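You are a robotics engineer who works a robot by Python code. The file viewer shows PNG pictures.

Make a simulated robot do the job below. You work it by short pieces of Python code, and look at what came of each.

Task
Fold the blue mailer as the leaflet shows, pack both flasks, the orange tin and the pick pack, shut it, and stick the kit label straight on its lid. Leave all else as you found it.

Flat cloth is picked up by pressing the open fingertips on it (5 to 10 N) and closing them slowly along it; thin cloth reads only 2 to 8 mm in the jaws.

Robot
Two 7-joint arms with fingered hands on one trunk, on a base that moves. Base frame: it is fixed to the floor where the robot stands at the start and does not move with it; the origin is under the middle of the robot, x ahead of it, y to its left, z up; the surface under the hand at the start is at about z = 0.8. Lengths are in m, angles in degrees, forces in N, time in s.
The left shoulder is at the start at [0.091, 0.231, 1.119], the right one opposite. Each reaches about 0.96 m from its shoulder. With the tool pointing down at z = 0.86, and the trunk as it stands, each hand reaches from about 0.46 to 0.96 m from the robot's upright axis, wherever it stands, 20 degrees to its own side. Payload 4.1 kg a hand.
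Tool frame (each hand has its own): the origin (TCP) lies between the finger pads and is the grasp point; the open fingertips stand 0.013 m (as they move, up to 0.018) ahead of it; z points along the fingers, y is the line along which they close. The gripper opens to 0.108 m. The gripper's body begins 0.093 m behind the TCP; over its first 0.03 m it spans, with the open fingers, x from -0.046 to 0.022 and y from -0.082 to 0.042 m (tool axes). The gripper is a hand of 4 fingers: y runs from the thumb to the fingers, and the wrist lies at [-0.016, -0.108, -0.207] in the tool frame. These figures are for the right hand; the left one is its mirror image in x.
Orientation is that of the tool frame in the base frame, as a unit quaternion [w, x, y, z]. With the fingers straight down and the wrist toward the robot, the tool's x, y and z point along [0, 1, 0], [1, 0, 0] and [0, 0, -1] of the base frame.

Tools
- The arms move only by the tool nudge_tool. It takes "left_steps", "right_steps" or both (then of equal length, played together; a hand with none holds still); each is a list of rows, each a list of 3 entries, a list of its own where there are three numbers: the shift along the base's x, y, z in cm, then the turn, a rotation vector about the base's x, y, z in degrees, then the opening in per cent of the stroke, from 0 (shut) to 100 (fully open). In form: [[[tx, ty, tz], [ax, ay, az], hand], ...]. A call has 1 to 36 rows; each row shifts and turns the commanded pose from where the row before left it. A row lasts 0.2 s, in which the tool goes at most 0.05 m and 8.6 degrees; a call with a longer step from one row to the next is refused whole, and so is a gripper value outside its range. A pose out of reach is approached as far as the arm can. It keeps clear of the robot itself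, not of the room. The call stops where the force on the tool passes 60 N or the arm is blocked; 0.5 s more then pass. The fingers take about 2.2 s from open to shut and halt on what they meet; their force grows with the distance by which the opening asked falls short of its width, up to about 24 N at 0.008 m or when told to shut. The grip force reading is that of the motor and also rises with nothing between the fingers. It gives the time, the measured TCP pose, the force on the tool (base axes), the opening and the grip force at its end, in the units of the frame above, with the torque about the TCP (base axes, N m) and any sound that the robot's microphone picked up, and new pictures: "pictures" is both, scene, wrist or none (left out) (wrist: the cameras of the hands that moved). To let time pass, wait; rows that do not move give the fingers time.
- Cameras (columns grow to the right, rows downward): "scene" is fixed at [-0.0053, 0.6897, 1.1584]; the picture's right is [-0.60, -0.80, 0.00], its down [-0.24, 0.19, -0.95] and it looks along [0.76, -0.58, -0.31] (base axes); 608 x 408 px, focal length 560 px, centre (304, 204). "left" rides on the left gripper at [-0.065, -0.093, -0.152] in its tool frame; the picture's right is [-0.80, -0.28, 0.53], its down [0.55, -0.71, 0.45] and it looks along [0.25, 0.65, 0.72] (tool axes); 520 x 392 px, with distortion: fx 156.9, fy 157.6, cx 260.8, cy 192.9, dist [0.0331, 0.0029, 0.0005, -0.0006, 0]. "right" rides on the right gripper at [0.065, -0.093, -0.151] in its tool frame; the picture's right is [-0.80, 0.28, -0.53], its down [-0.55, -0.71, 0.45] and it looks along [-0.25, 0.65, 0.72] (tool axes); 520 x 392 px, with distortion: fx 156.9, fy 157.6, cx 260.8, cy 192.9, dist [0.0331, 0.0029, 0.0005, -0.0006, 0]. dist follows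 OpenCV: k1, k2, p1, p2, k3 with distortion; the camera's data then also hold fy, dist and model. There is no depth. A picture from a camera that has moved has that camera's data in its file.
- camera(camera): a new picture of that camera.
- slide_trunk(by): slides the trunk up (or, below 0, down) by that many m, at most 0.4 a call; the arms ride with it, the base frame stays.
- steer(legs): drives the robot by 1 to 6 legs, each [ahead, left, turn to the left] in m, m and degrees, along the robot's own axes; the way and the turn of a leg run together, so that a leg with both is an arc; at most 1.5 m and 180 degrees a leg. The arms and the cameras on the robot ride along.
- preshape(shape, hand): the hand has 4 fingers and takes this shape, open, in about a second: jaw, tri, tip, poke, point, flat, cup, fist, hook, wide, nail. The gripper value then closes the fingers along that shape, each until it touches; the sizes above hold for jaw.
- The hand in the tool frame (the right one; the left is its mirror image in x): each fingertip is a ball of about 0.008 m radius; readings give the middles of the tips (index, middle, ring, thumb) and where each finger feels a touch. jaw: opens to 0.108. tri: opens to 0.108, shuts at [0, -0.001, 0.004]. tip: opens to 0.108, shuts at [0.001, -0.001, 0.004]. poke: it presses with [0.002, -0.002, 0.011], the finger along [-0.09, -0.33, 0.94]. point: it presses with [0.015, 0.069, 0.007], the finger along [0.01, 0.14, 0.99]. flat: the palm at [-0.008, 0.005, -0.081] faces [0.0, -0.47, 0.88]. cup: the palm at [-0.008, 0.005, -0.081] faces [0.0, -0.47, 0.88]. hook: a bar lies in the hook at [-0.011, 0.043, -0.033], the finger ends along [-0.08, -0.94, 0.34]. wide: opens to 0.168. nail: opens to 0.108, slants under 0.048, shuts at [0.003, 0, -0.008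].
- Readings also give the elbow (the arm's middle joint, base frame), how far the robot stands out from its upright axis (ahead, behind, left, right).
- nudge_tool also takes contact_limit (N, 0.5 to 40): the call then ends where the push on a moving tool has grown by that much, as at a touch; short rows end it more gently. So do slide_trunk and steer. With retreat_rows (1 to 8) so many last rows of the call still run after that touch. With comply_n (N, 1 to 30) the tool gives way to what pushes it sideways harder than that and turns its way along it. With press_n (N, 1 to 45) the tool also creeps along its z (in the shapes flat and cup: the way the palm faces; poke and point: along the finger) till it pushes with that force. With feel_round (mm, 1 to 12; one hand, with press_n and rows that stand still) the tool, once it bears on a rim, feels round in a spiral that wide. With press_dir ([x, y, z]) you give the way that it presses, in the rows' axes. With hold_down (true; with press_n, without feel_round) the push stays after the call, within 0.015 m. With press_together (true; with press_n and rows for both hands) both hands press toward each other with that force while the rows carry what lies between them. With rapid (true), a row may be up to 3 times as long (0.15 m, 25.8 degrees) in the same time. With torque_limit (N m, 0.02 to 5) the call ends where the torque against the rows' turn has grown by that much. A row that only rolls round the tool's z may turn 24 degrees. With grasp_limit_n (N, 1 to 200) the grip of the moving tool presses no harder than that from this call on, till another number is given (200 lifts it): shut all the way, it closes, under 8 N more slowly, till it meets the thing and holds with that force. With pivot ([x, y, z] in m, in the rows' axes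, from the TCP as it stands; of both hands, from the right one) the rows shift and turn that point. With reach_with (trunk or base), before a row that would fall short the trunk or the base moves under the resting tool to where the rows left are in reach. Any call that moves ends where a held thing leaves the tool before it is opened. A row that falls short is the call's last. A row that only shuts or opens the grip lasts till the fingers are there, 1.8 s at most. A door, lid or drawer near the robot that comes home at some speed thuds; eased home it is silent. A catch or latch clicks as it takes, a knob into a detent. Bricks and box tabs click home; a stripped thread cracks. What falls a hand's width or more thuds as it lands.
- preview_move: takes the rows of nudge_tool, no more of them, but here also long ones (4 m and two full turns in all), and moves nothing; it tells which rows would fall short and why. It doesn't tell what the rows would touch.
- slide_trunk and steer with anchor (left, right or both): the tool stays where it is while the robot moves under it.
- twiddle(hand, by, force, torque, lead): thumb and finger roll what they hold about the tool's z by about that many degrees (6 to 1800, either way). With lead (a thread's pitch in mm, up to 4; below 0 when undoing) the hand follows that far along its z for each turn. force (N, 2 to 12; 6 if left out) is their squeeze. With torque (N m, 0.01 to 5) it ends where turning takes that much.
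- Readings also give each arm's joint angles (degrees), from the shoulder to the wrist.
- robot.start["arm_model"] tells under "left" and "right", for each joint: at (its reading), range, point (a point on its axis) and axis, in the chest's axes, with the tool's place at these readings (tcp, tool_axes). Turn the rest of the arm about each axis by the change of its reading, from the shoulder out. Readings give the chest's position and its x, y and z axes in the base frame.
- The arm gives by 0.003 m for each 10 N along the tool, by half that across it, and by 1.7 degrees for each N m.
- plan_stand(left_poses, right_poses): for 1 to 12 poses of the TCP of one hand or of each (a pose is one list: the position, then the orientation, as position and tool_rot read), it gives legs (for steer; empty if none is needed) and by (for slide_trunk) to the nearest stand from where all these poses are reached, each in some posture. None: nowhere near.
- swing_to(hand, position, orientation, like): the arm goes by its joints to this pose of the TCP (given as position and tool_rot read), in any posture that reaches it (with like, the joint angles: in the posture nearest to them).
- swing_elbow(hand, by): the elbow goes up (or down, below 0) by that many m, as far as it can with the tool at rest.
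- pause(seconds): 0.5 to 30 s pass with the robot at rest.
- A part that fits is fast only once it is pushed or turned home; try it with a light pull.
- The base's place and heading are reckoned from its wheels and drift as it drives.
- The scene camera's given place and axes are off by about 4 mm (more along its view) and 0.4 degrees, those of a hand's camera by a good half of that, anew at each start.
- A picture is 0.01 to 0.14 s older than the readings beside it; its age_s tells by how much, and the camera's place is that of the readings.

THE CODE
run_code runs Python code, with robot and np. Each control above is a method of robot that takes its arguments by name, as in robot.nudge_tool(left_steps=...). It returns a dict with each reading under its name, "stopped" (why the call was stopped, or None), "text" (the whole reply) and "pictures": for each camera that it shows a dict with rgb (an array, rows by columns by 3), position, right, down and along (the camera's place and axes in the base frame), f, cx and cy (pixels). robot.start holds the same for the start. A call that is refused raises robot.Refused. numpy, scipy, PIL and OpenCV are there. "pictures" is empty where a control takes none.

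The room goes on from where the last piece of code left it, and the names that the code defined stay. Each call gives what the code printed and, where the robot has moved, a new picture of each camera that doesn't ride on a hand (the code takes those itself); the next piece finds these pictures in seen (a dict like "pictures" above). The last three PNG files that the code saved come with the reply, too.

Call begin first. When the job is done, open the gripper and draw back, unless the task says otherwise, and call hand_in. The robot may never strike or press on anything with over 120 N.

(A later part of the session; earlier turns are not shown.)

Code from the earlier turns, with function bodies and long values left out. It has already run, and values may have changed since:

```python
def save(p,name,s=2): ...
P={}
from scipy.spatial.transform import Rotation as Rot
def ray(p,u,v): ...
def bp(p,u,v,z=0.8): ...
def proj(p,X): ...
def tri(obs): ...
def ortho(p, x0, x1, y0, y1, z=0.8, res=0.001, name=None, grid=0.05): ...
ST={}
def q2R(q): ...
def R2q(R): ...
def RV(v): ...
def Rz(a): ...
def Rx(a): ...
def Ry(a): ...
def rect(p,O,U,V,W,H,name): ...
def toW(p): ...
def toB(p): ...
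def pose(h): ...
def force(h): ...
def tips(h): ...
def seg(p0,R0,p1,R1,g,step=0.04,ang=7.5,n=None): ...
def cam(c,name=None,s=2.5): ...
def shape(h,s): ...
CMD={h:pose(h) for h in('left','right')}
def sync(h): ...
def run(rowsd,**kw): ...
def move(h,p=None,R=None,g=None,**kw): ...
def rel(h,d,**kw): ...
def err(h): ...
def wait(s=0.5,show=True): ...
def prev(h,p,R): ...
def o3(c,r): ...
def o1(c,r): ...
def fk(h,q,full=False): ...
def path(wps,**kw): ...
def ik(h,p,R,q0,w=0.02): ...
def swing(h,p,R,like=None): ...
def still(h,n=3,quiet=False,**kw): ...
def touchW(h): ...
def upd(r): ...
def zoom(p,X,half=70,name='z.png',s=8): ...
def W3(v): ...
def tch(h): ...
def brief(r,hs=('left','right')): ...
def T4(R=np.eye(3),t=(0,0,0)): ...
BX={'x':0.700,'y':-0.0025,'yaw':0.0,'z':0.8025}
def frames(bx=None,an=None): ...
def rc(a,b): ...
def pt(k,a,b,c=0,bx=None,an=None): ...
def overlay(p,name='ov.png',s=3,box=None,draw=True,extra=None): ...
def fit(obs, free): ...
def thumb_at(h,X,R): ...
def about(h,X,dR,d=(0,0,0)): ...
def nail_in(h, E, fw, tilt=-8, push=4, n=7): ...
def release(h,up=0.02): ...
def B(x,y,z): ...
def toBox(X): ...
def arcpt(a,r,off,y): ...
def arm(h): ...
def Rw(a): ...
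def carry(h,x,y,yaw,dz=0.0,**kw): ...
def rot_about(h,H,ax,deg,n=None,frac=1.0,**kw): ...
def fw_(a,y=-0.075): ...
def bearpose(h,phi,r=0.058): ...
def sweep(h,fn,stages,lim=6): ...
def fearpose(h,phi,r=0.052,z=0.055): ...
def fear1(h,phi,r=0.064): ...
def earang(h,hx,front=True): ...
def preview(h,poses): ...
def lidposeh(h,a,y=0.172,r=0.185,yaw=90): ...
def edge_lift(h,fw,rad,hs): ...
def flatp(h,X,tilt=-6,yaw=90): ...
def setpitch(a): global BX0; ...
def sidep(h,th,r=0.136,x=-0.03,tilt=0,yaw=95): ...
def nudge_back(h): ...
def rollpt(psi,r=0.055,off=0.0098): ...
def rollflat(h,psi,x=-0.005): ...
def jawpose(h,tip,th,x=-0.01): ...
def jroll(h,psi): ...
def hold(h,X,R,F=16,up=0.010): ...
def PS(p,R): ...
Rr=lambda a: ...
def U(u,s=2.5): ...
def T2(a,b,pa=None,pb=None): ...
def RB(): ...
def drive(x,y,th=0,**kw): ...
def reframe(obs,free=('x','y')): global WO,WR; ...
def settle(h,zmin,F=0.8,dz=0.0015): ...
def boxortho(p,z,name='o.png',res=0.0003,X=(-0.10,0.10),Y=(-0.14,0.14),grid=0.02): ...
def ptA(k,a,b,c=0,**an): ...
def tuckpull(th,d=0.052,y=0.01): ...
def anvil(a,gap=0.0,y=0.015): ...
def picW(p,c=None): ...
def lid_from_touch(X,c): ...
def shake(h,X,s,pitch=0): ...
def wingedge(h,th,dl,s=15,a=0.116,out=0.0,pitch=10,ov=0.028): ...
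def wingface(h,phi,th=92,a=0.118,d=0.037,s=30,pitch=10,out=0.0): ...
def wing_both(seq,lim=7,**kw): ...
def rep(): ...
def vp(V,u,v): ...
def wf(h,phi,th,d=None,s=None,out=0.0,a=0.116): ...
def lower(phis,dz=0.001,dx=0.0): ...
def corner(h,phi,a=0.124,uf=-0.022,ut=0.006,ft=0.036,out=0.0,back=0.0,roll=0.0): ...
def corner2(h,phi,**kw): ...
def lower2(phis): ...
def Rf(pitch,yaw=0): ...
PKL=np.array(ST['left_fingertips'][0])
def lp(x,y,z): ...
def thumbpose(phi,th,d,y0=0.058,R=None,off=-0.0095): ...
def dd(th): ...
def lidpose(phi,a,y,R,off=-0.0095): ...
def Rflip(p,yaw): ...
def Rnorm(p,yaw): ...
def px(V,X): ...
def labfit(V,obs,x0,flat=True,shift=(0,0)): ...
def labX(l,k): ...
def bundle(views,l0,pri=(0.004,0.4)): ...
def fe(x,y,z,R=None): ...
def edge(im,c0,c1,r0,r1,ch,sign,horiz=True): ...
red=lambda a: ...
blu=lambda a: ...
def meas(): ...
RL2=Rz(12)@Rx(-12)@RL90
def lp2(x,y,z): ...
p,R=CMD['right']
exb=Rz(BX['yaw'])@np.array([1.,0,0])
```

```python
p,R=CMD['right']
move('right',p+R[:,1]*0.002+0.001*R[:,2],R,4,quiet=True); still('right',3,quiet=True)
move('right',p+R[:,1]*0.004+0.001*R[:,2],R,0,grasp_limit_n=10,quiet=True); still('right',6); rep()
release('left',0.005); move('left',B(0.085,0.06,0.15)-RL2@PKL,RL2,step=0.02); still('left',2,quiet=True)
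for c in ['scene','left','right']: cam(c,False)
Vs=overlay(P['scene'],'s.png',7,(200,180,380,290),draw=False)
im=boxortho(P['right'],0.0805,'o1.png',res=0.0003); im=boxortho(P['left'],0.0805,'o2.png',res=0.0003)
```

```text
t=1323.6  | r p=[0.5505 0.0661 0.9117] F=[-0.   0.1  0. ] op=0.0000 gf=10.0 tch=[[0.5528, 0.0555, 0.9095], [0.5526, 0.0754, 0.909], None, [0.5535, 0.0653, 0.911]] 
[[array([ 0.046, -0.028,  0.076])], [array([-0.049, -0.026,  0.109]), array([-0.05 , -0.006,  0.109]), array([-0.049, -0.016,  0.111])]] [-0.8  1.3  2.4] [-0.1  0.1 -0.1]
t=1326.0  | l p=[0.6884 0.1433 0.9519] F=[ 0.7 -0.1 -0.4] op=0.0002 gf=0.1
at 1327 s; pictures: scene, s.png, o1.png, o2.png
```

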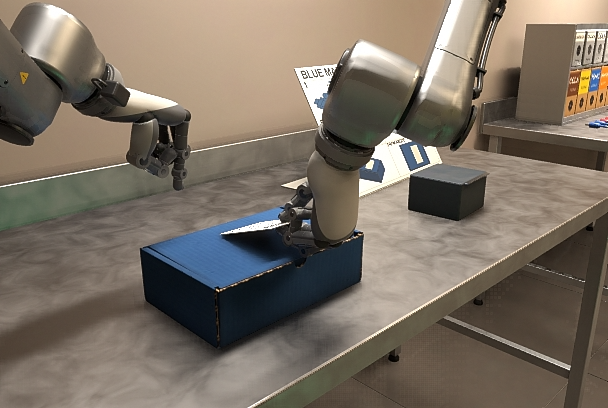

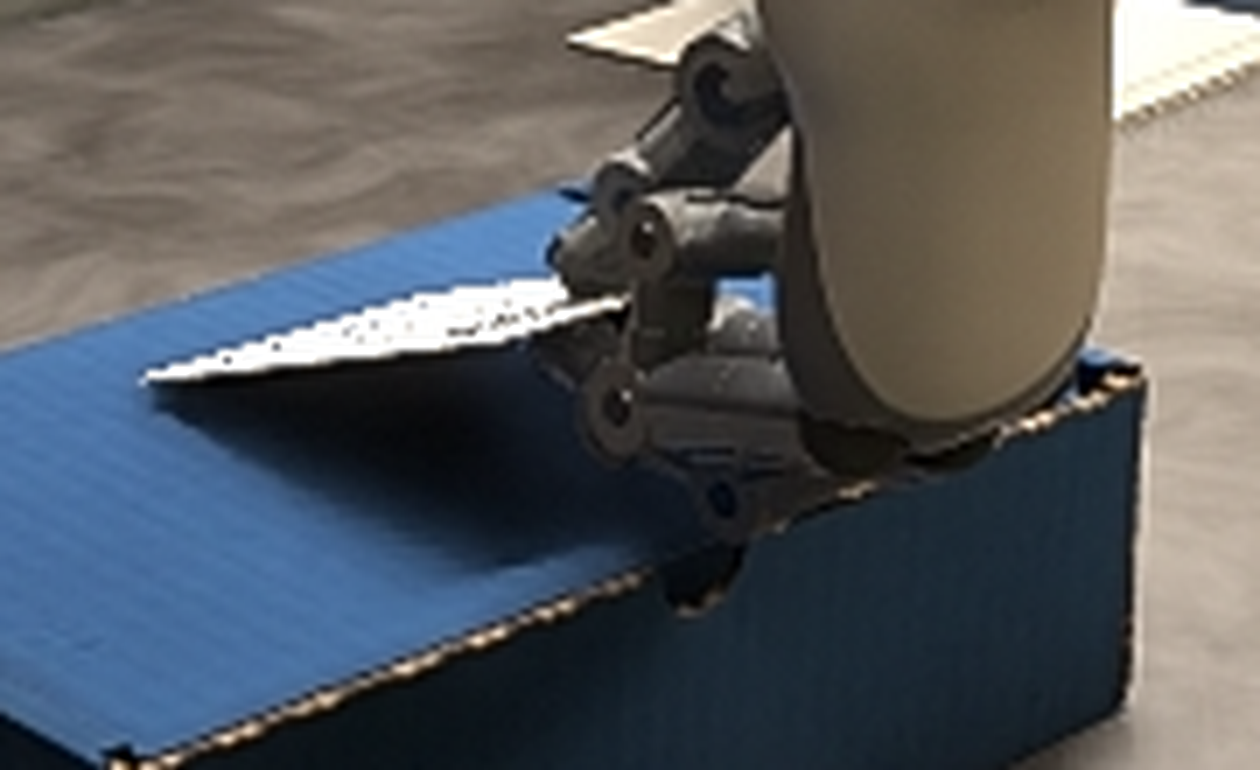

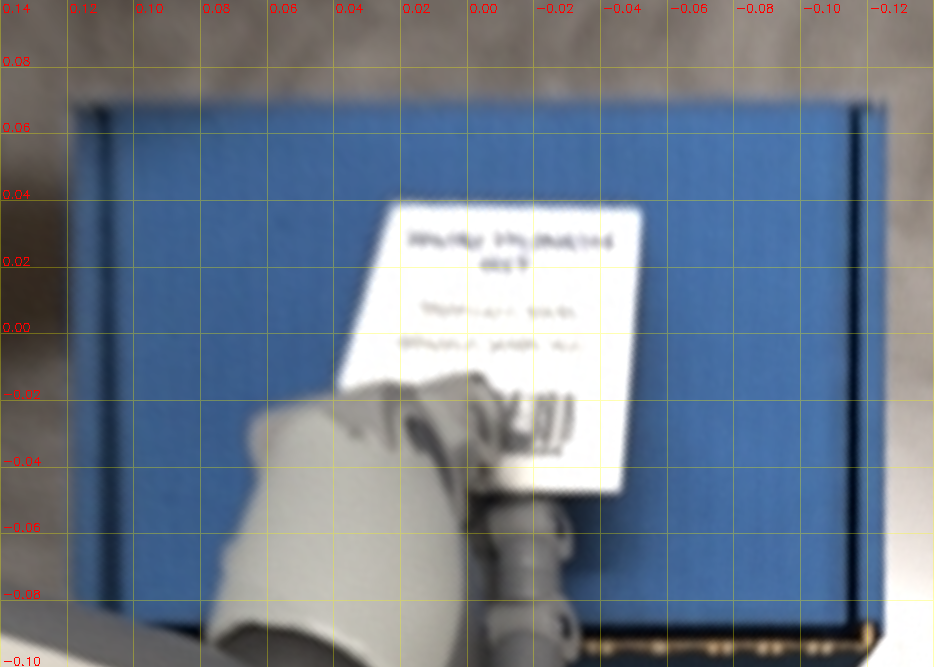

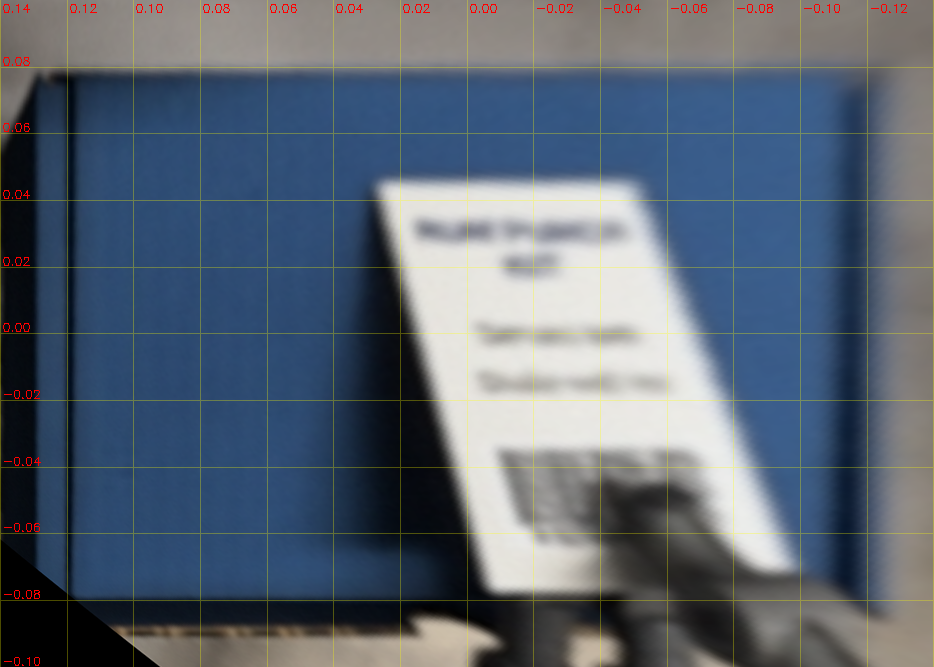

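```python
def meas(z=0.0805):
    for c in ('right','left'):
        im=boxortho(P[c],z,None,res=0.0003,grid=0); c0,c1=435,635
        e=edge(im,c0,c1,125,230,red,1); b=edge(im,150,800,50,120,blu,1); b2=edge(im,c0,c1,50,120,blu,1)
        r0=int(e[1])+8
        l=edge(im,r0,r0+20,340,470,red,1,False); r_=edge(im,r0,r0+20,610,760,red,-1,False)
        bl=edge(im,r0,r0+60,20,100,blu,1,False); br=edge(im,r0,r0+60,865,920,blu,-1,False)
        cl=(l[1]+r_[1])/2-18*(np.tan(np.radians(-l[0]))+np.tan(np.radians(-r_[0])))/2
        print(c,'yaw',round(e[0]-b[0],2),'gap mm',round((e[1]-b2[1])*0.3,1),'y mm',round(-(cl-(bl[1]+br[1])/2)*0.3,1),'box w',round((br[1]-bl[1])*0.3,1),'lab w',round((r_[1]-l[1])*.3,1))
meas()
p,R=pose('right'); FE=R.T@(B(0.0505,-0.0125,0.0785)-p)
RL=Rx(-1.0)@Rz(-0.2)@R
rel('right',[0,0,0.004],step=0.002,quiet=True)
move('right',fe(0.0605,-0.0203,0.0825),RL,step=0.002,ang=0.3); move('right',fe(0.0605,-0.0203,0.0790),RL,step=0.001); still('right',2)
for c in ['scene','left','right']: cam(c,False)
meas()
Vs=overlay(P['scene'],'s.png',7,(200,180,380,290),draw=False)
im=boxortho(P['right'],0.0805,'o1.png',res=0.0003); im=boxortho(P['left'],0.0805,'o2.png',res=0.0003)
```

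```text
right yaw -1.24 gap mm 31.5 y mm -11.6 box w 244.5 lab w 76.5
left yaw -0.35 gap mm 33.0 y mm -11.3 box w 251.9 lab w 78.1
t=1329.9  | r p=[0.5593 0.061  0.9142] F=[ 1.2 -0.2 -0.5] op=0.0000 gf=10.0 tch=[[0.5631, 0.0518, 0.9121], [0.5617, 0.0699, 0.9125], None, [0.5628, 0.0598, 0.9118]] 
t=1331.2  | r p=[0.5589 0.0592 0.9112] F=[ 0.8 -0.6 -0.9] op=0.0000 gf=10.5 tch=[[0.5627, 0.0498, 0.9082], [0.561, 0.0686, 0.9095], None, [0.5617, 0.0584, 0.9102]] 
t=1332.1  | r p=[0.559  0.0592 0.9113] F=[-0.2  0.2  0.1] op=0.0000 gf=10.4 tch=[[0.5627, 0.0492, 0.9088], [0.5619, 0.068, 0.9099], None, [0.5619, 0.058, 0.9097]] 
right yaw -0.22 gap mm 21.0 y mm -17.7 box w 244.4 lab w 76.0
left yaw 0.96 gap mm 22.8 y mm -17.8 box w 251.7 lab w 79.3
at 1332 s; pictures: scene, s.png, o1.png, o2.png
```

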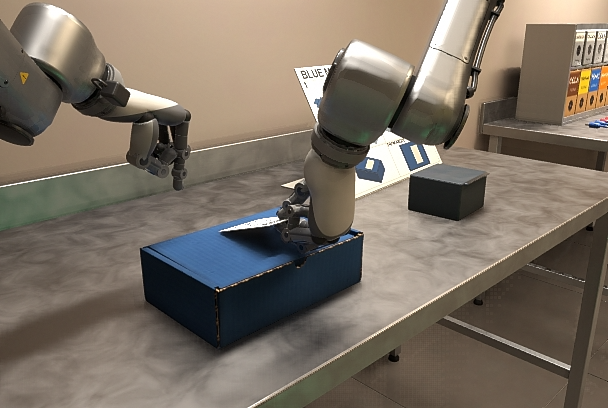

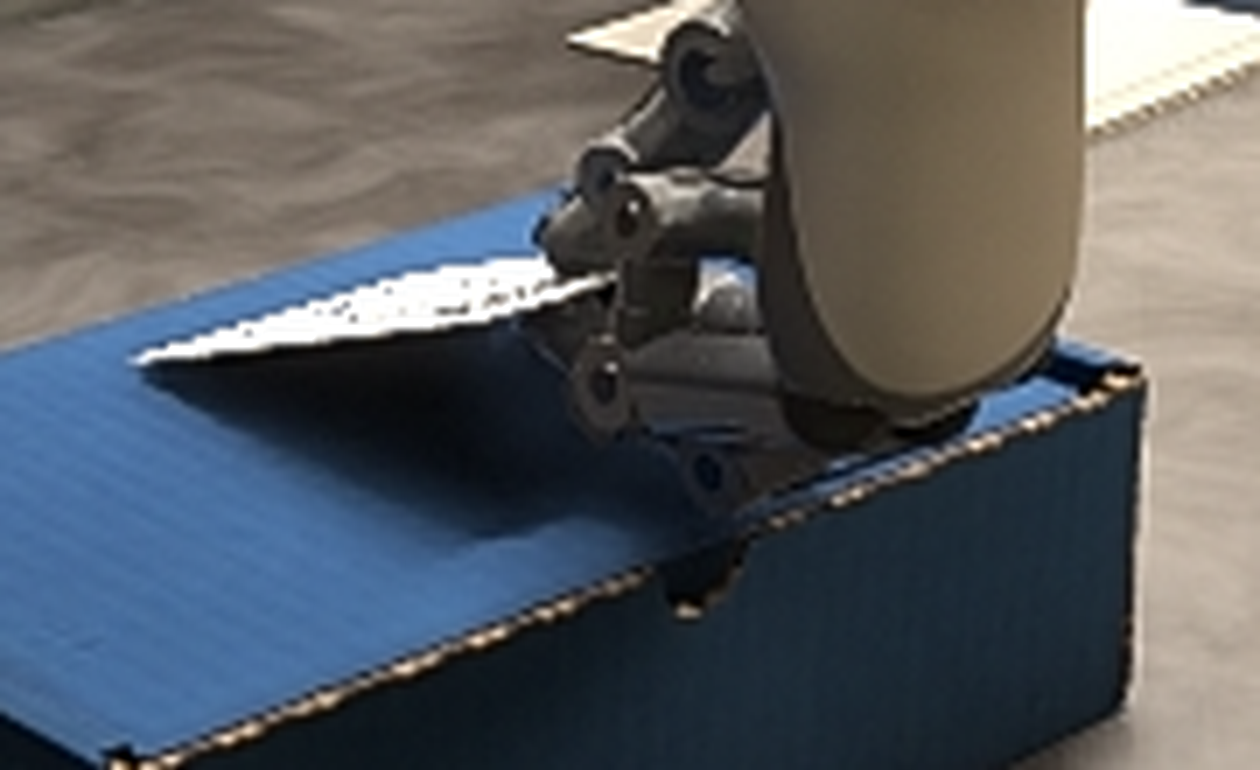

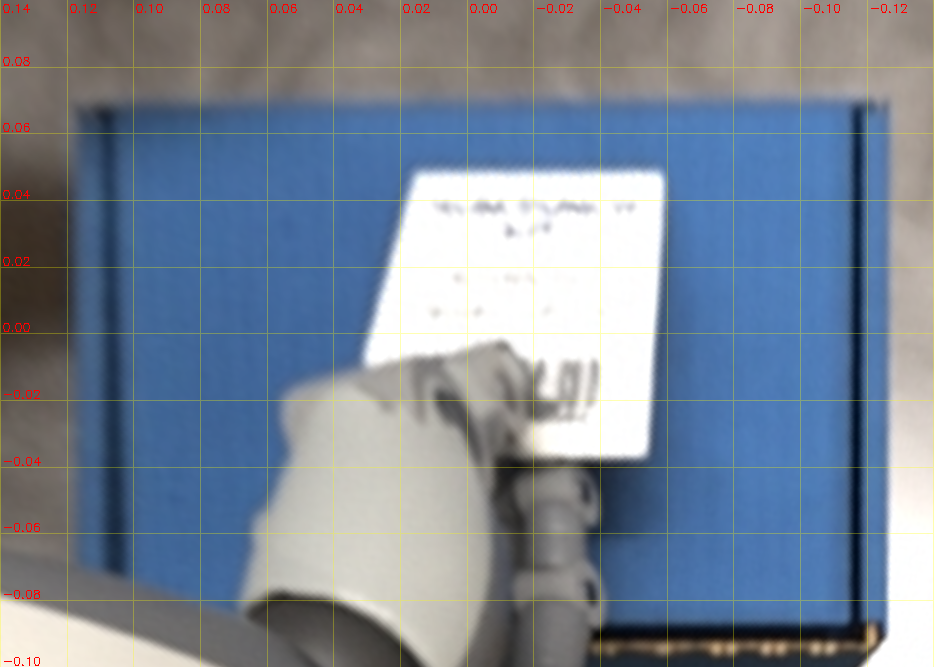

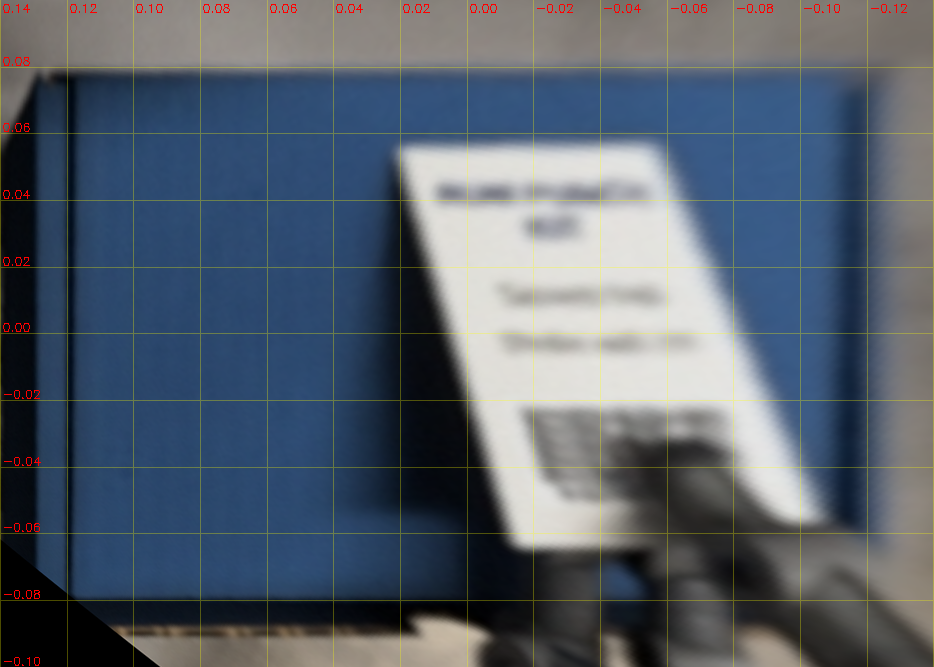

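```python
RL=Rz(-0.6)@RL
move('right',fe(0.0605,-0.0228,0.0795),RL,step=0.001,ang=0.3,quiet=True); move('right',fe(0.0605,-0.0228,0.0785),RL,quiet=True); still('right',2)
for c in ['left','right']: cam(c,False)
meas()
p,R=CMD['right']
r=move('right',p-R[:,1]*0.0025,R,4,quiet=True); still('right',3,quiet=True)
r=move('right',p-R[:,1]*0.005,R,9,quiet=True); still('right',4)
for c in ['left','right']: cam(c,False)
meas(); print(toBox(tips('right')[0]),toBox(tips('right')[1]))
rel('right',-0.005*exb,step=0.002)
for c in ['scene','left','right']: cam(c,False)
meas(); print(toBox(tips('right')[0]),toBox(tips('right')[1]))
Vs=overlay(P['scene'],'s.png',7,(200,180,380,290),draw=False)
im=boxortho(P['right'],0.0805,'o1.png',res=0.0003); im=boxortho(P['left'],0.0805,'o2.png',res=0.0003)
```

```text
t=1334.6  | r p=[0.5604 0.0589 0.9101] F=[ 0.1 -0.   0.2] op=0.0000 gf=9.4 tch=[[0.5631, 0.0486, 0.9072], [0.5631, 0.0678, 0.9085], None, [0.5638, 0.058, 0.9086]] 
right yaw 0.46 gap mm 20.8 y mm -18.7 box w 244.7 lab w 76.1
left yaw 0.61 gap mm 22.2 y mm -19.0 box w 251.9 lab w 79.2
t=1337.8  | r p=[0.5623 0.059  0.9158] F=[ 0.2  0.1 -0.3] op=0.0092 gf=0.0 
right yaw 0.56 gap mm 21.4 y mm -18.7 box w 247.4 lab w 76.5
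left yaw 1.49 gap mm 22.9 y mm -17.9 box w 252.0 lab w 79.9
[-0.0413 -0.0321  0.1033] [-0.041  -0.0139  0.1029]
t=1338.9  | r p=[0.5566 0.0592 0.9149] F=[0.5 0.4 0.6] op=0.0092 gf=0.1 
right yaw 1.06 gap mm 22.3 y mm -18.6 box w 244.2 lab w 75.4
left yaw 2.15 gap mm 23.5 y mm -17.8 box w 251.9 lab w 79.6
[-0.047  -0.032   0.1024] [-0.0466 -0.0138  0.102 ]
at 1339 s; pictures: scene, s.png, o1.png, o2.png
```

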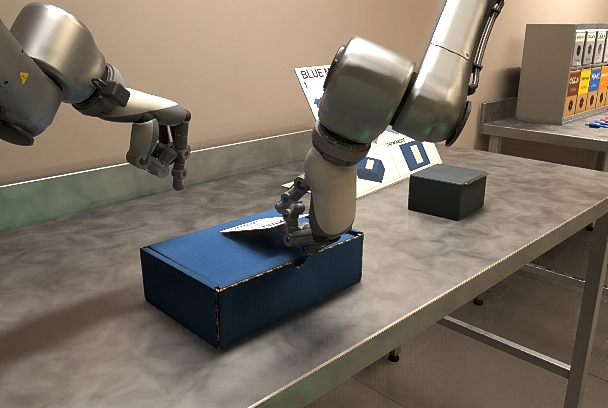

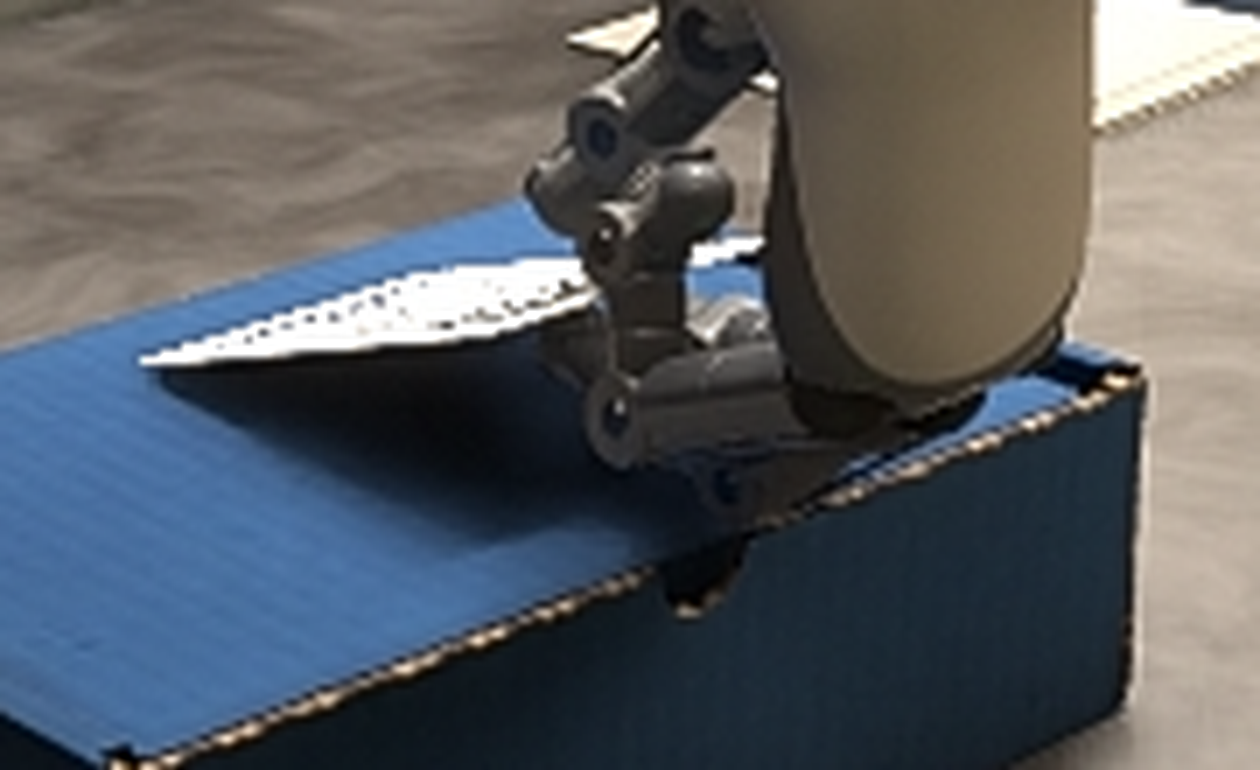

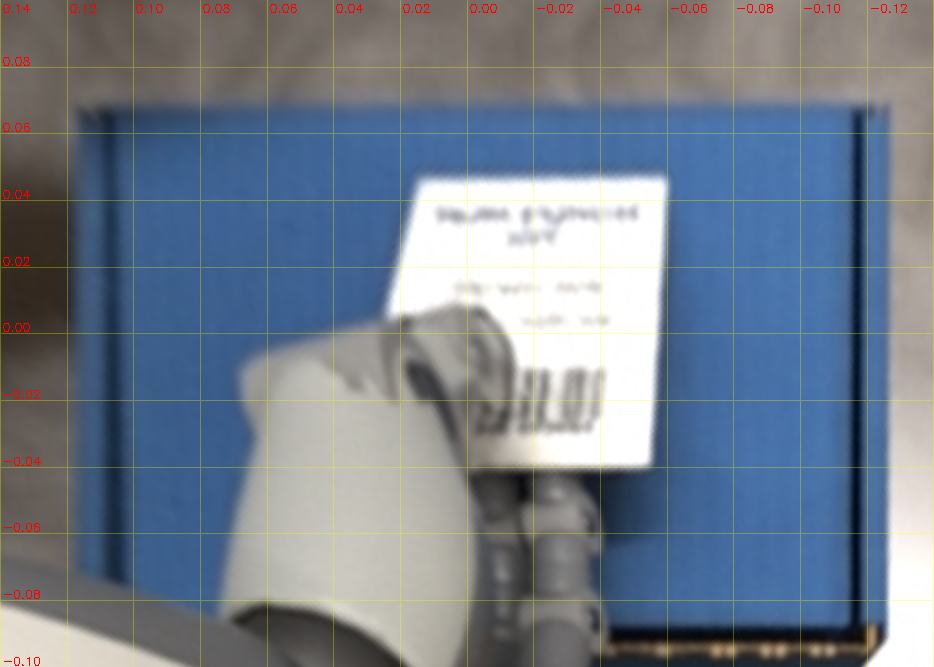

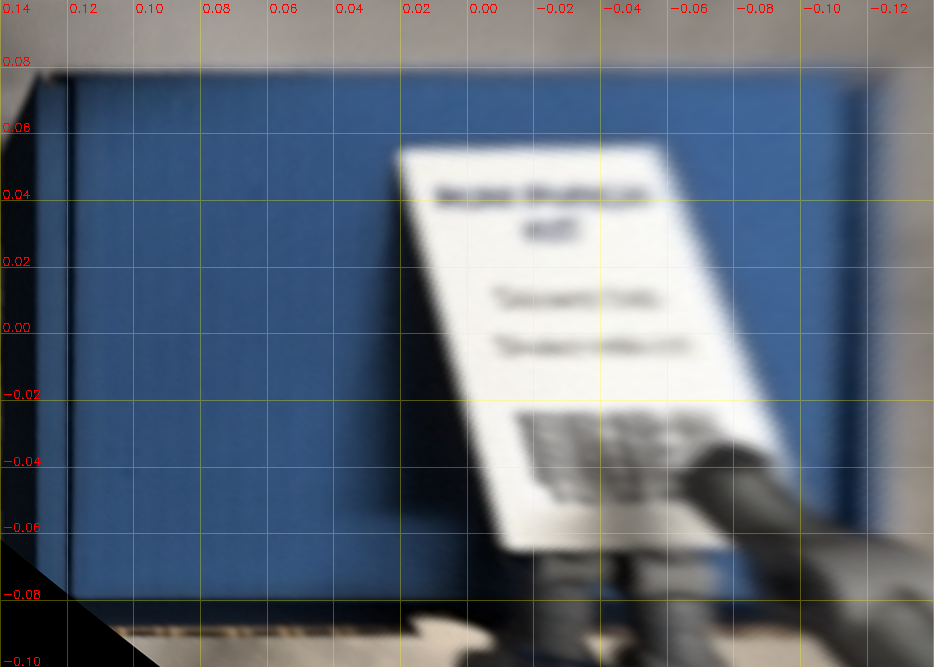

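```python
for it in range(2):
    for c in ['left','right']: cam(c,False)
    im=boxortho(P['left'],0.0805,None,res=0.0003,grid=0)
    print('L far',edge(im,420,640,125,172,red,1),'near',edge(im,520,700,530,570,red,-1),'bar',edge(im,530,690,395,430,red,-1),'back',edge(im,150,800,50,120,blu,1),'front',edge(im,120,440,585,612,lambda a:a[...,2],-1))
    im=boxortho(P['right'],0.0805,None,res=0.0003,grid=0)
    print('R far',edge(im,435,650,155,200,red,1),'near',edge(im,490,640,450,490,red,-1),'back',edge(im,150,800,50,130,blu,1),'front',edge(im,630,840,610,640,lambda a:a[...,2],-1))
print(np.degrees(Rot.from_matrix(pose('right')[1]@Rflip(25,BX['yaw']).T).as_rotvec()))
```

```text
L far (np.float64(0.72), np.float64(147.2)) near (np.float64(1.33), np.float64(548.6)) bar (np.float64(-0.95), np.float64(412.4)) back (np.float64(0.25), np.float64(71.6)) front (np.float64(-0.33), np.float64(598.5))
R far (np.float64(0.6), np.float64(177.4)) near (np.float64(-0.06), np.float64(467.9)) back (np.float64(0.22), np.float64(105.1)) front (np.float64(-0.08), np.float64(626.3))
L far (np.float64(0.68), np.float64(147.1)) near (np.float64(1.24), np.float64(548.6)) bar (np.float64(-0.82), np.float64(412.4)) back (np.float64(0.25), np.float64(71.7)) front (np.float64(-0.32), np.float64(598.5))
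R far (np.float64(0.57), np.float64(176.0)) near (np.float64(-0.4), np.float64(468.4)) back (np.float64(0.2), np.float64(105.1)) front (np.float64(-0.06), np.float64(626.2))
[-1.1868 -0.0971  0.4845]
at 1339 s; pictures: none, as the robot has not moved
```

```python
rel('right',-0.004*exb+[0,0.001,-0.001],step=0.002)
for c in ['left','right']: cam(c,False)
meas(); print(toBox(tips('right')[0]),toBox(tips('right')[1]))
r=rel('right',-0.040*exb,step=0.045)
wait(1)
for c in ['scene','left','right']: cam(c,False)
meas()
Vs=overlay(P['scene'],'s.png',7,(200,180,380,290),draw=False)
im=boxortho(P['right'],0.0785,'o1.png',res=0.0003); im=boxortho(P['left'],0.0785,'o2.png',res=0.0003)
```

```text
t=1339.7  | r p=[0.5538 0.0598 0.9155] F=[0.3 0.2 0.3] op=0.0092 gf=0.0 
right yaw 0.05 gap mm 22.9 y mm -18.7 box w 245.8 lab w 76.0
left yaw 0.33 gap mm 23.9 y mm -18.1 box w 251.8 lab w 79.7
[-0.0498 -0.0313  0.103 ] [-0.0494 -0.0131  0.1026]
t=1341.0  | r p=[0.5136 0.0591 0.9159] F=[-0.4  0.2  0.1] op=0.0093 gf=0.1 
t=1342.0  | l p=[0.6882 0.1428 0.9517] F=[-0.2 -0.   0. ] op=0.0002 gf=0.2 | r p=[0.5137 0.0592 0.9157] F=[-0.1  0.  -0.3] op=0.0093 gf=0.1 
right yaw 0.16 gap mm 22.5 y mm -18.3 box w 245.3 lab w 75.4
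left yaw 1.14 gap mm 24.2 y mm -18.1 box w 251.7 lab w 78.4
at 1342 s; pictures: scene, s.png, o1.png, o2.png
```

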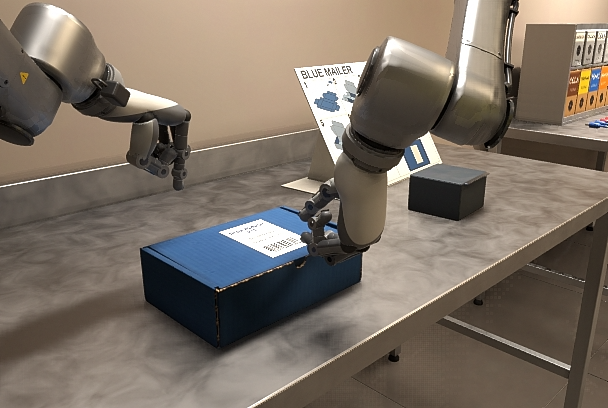

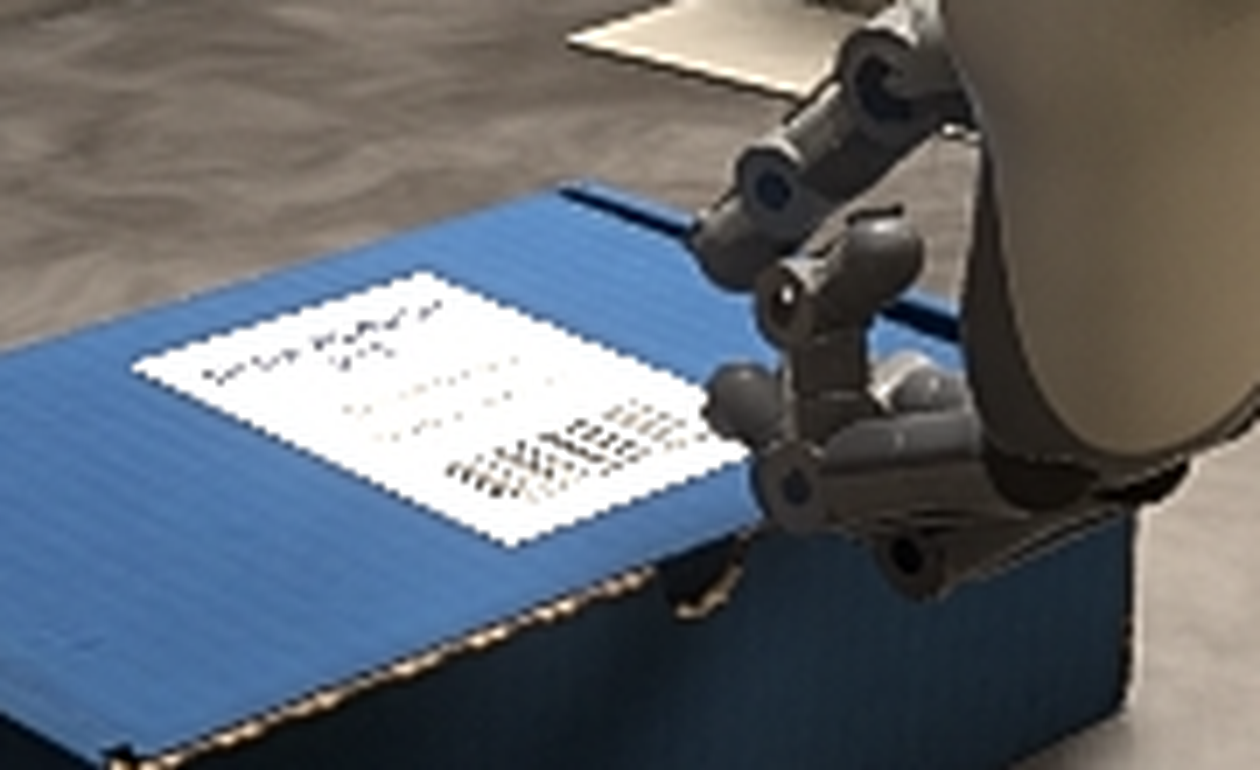

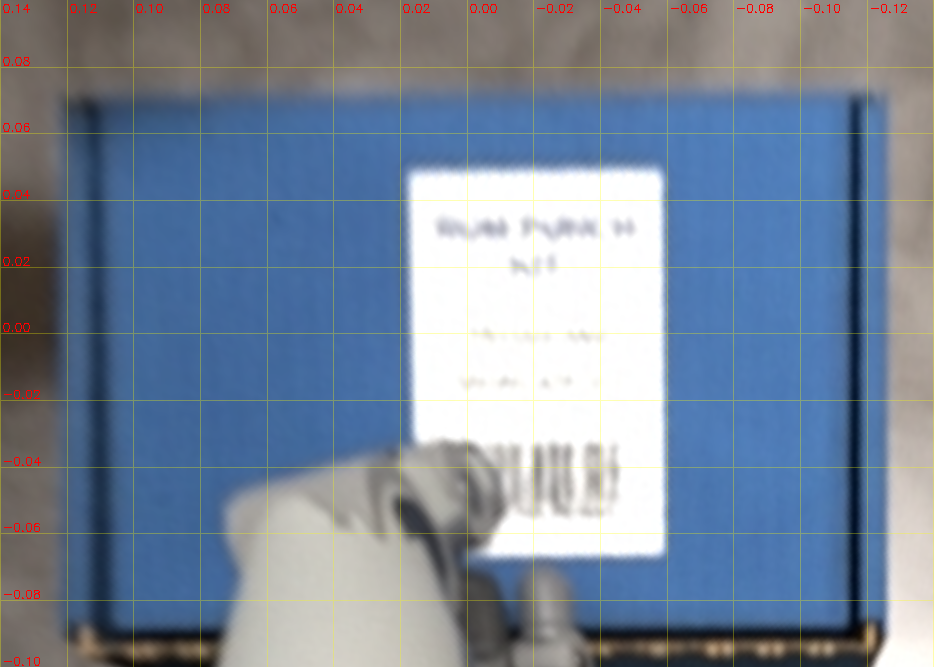

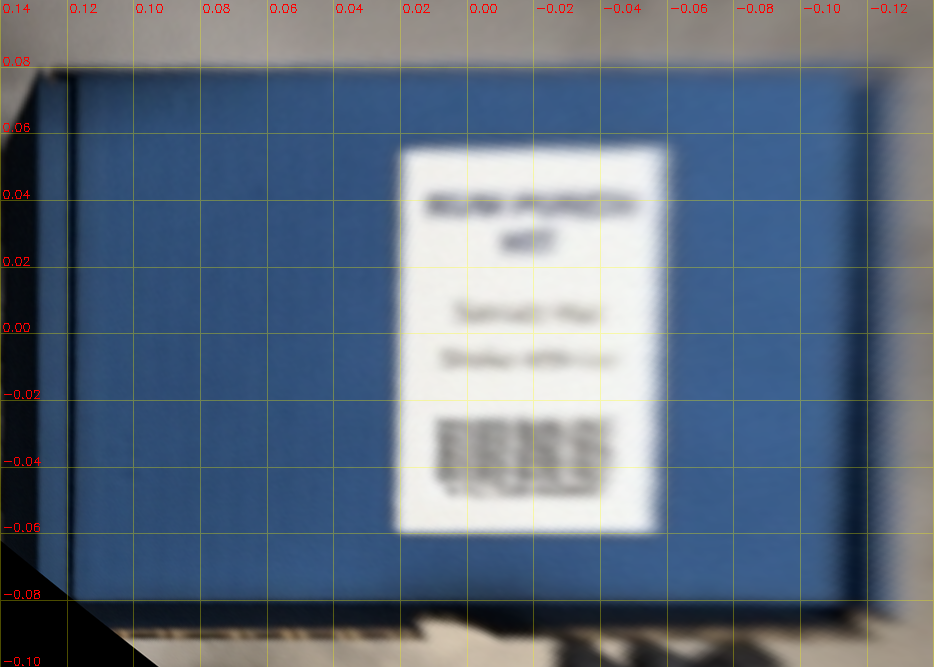

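```python
path({'right':[(CMD['right'][0]+[-0.02,0,0.02],None,None),(CMD['right'][0]+[-0.02,-0.16,0.06],Rflip(25,15),30)]})
def dab(x,y,F=8,n=5):
    zl=0.0785-(0.081-x)*0.033
    move('left',lp2(x,y,zl+0.008+0.012),RL2,step=0.02,quiet=True)
    r=move('left',lp2(x,y,zl+0.002),RL2,step=0.003,contact_limit=2,quiet=True)
    ex_=[l for l in r['text'].split('\n') if 'sound' in l.lower() or 'hear' in l.lower()]
    r=still('left',n,press_n=F,press_dir=[0,0,-1]); 
    if ex_: print(ex_)
    sync('left'); rel('left',[0,0,0.015],step=0.008,quiet=True)
move('left',lp2(0.002,-0.0185,0.125),RL2,quiet=True)
dab(0.002,-0.0165,9,8)
move('left',B(0.085,0.06,0.15)-RL2@PKL,RL2,step=0.03,quiet=True); still('left',2,quiet=True)
for c in ['scene','left']: cam(c,False)
Vs=overlay(P['scene'],'s.png',7,(200,180,380,290),draw=False)
im=boxortho(P['left'],0.0785,'o2.png',res=0.0003)
```

```text
t=1344.4  | r p=[ 0.4912 -0.1019  0.9761] F=[-0.5 -0.   0.2] op=0.0314 gf=0.1 
t=1350.6  | l p=[0.6067 0.0658 0.8868] F=[ 0.2 -0.2  8.1] op=0.0002 gf=0.0 tch=[[0.6026, 0.0583, 0.8762], None, None, None]
at 1354 s; pictures: scene, s.png, o2.png
```

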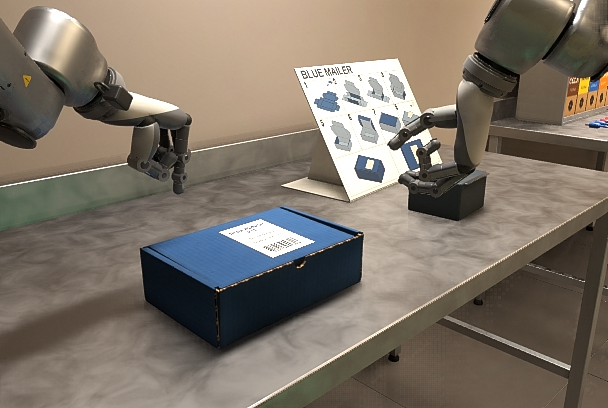

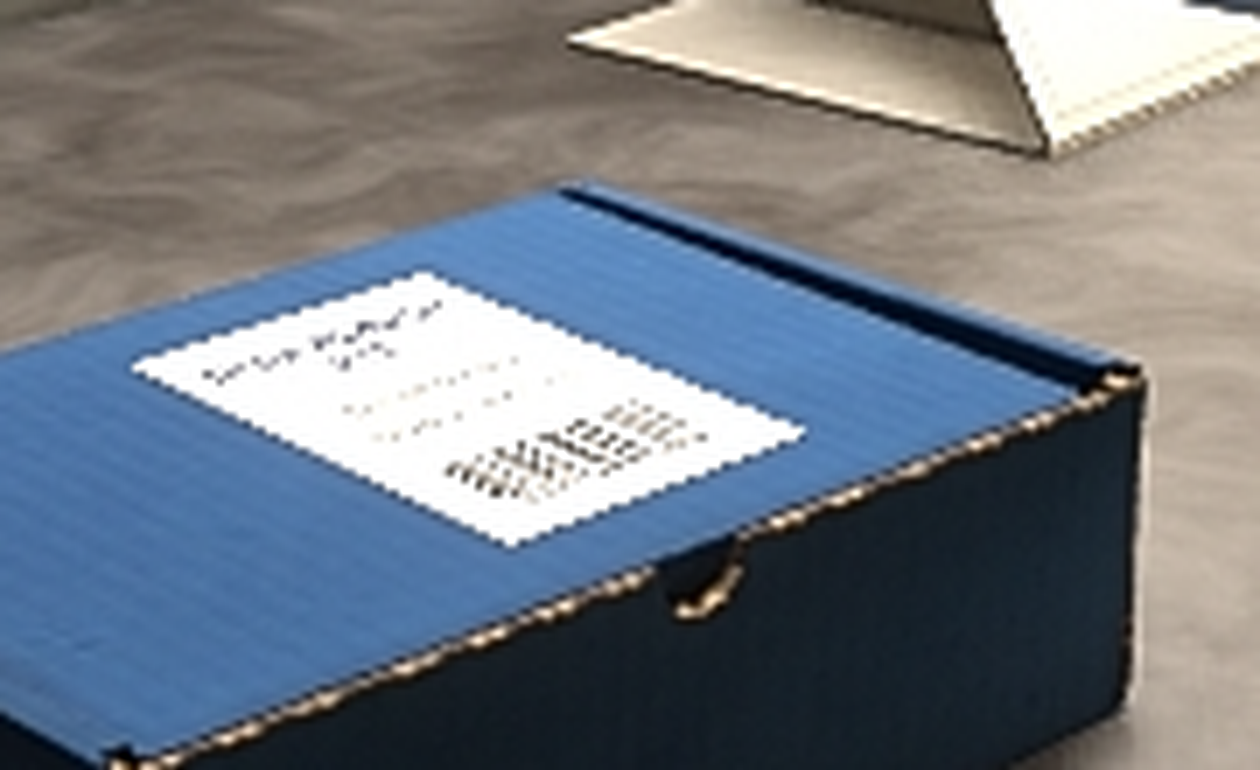

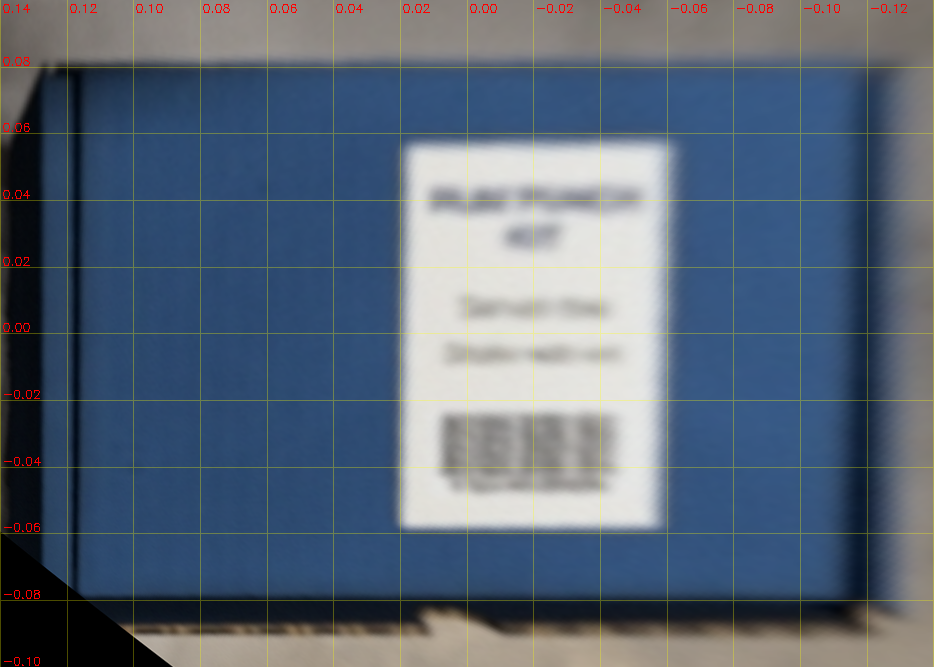

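```python
move('left',lp2(0.045,0.01,0.12),RL2,quiet=True)
y0=-0.0145
for x,y in ((0.047,0.025),(0.047,0),(0.047,-0.025),(0.003,-0.025),(-0.041,-0.025),(-0.041,0),(-0.041,0.025),(0.003,0.025)):
    dab(x,y0+y,8,5)
move('left',B(0.085,0.06,0.15)-RL2@PKL,RL2,step=0.03,quiet=True); still('left',2,quiet=True)
for c in ['scene','left']: cam(c,False)
Vs=overlay(P['scene'],'s.png',7,(200,180,380,290),draw=False); S1=P['scene']
im=boxortho(P['left'],0.0785,'o2.png',res=0.0003)
```

```text
t=1357.8  | l p=[0.6502 0.0934 0.8871] F=[-0.2  0.8  7.2] op=0.0002 gf=0.0 tch=[[0.6453, 0.0874, 0.8773], None, None, None] 
t=1362.7  | l p=[0.65   0.0679 0.8883] F=[0.2 0.3 7. ] op=0.0002 gf=0.1 tch=[[0.6448, 0.0613, 0.8774], None, None, None] 
t=1367.2  | l p=[0.6511 0.043  0.8865] F=[0.8 0.9 7.1] op=0.0002 gf=0.0 tch=[[0.6469, 0.0361, 0.8765], None, None, None] 
t=1372.0  | l p=[0.6053 0.0435 0.8874] F=[ 0.4 -0.6  6.5] op=0.0002 gf=0.0 tch=[[0.6025, 0.0355, 0.8773], None, None, None] 
t=1376.5  | l p=[0.5618 0.0443 0.8848] F=[-0.6  0.5  7. ] op=0.0002 gf=0.1 tch=[[0.5582, 0.0375, 0.8749], None, None, None] 
t=1381.0  | l p=[0.5634 0.0667 0.8861] F=[-0.3  0.2  6.3] op=0.0002 gf=0.1 tch=[[0.5599, 0.06, 0.8754], None, None, None] 
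t=1385.6  | l p=[0.5644 0.0928 0.8866] F=[0.2 0.7 6.7] op=0.0002 gf=0.0 tch=[[0.5606, 0.0867, 0.8755], None, None, None] 
t=1390.6  | l p=[0.6052 0.0942 0.8867] F=[-1.4  0.6  7.3] op=0.0002 gf=0.1 tch=[[0.6006, 0.0877, 0.877], None, None, None]
at 1393 s; pictures: scene, s.png, o2.png
```

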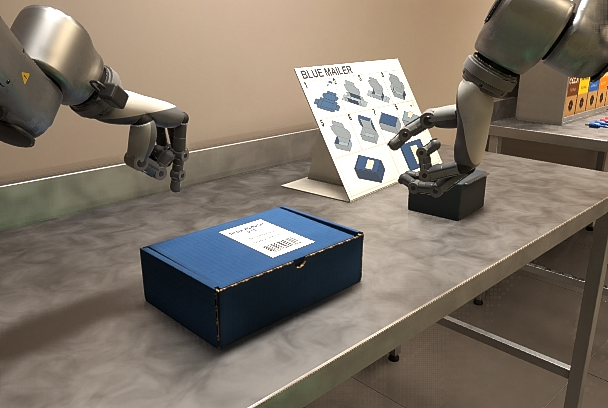

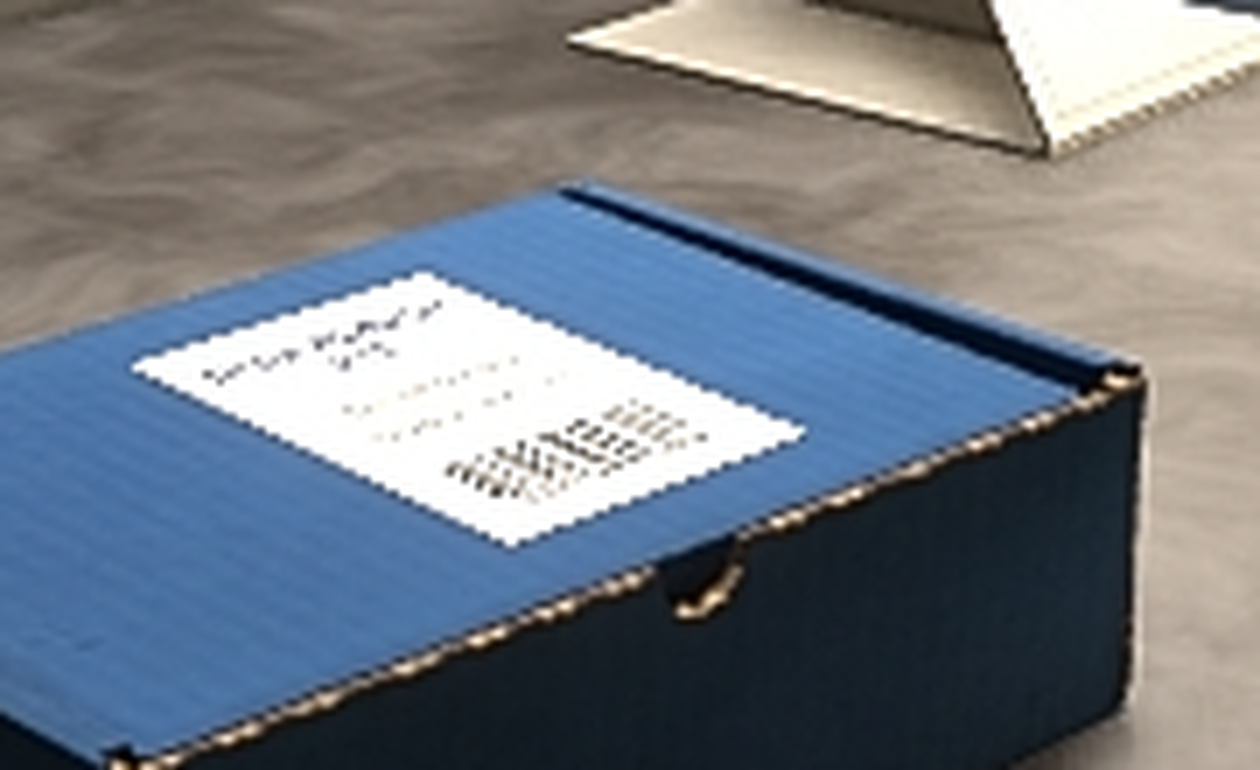

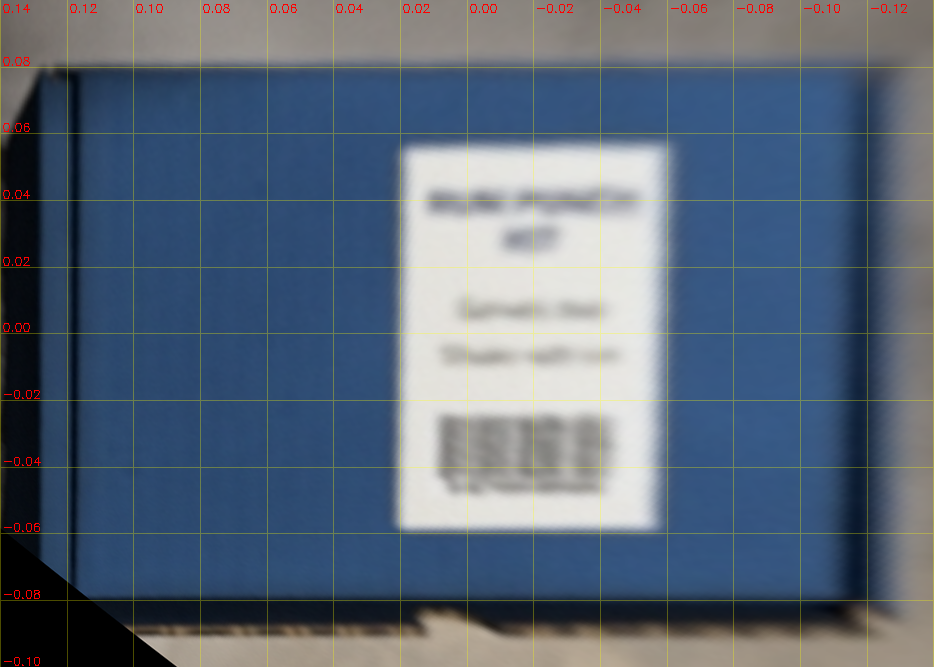

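```python
move('left',lp2(0.002,-0.012,0.098),RL2,quiet=True)
move('left',lp2(0.002,-0.012,0.078),RL2,step=0.003,contact_limit=2,quiet=True)
still('left',3,press_n=4,press_dir=[0,0,-1],quiet=True)
rel('left',[0,-0.006,0],step=0.001,press_n=4,press_dir=[0,0,-1])
sync('left'); rel('left',[0,0,0.015],step=0.008,quiet=True)
move('left',B(0.085,0.06,0.15)-RL2@PKL,RL2,step=0.03,quiet=True); still('left',2,quiet=True)
S2=cam('scene',False)
def cen(p):
    a=p['rgb'][212:265,212:322].astype(float); w=np.clip((a[...,0]-110)/120,0,1); w*= (a[...,2]>=a[...,0]-8)
    yy,xx=np.mgrid[:w.shape[0],:w.shape[1]]; return (w*xx).sum()/w.sum(),(w*yy).sum()/w.sum(),w.sum()
print(cen(S1),cen(S2))
overlay(S2,'s.png',7,(200,180,380,290),draw=False)
```

```text
t=1398.9  | l p=[0.6058 0.066  0.8869] F=[-0.9  0.4  4.4] op=0.0002 gf=0.0 tch=[[0.6021, 0.057, 0.8762], None, None, None] 
(np.float64(53.556856976463976), np.float64(24.782351996144268), np.float64(1659.8666666666666)) (np.float64(53.480334749063864), np.float64(24.75731195496469), np.float64(1657.9583333333333))
at 1402 s; pictures: scene, s.png
```

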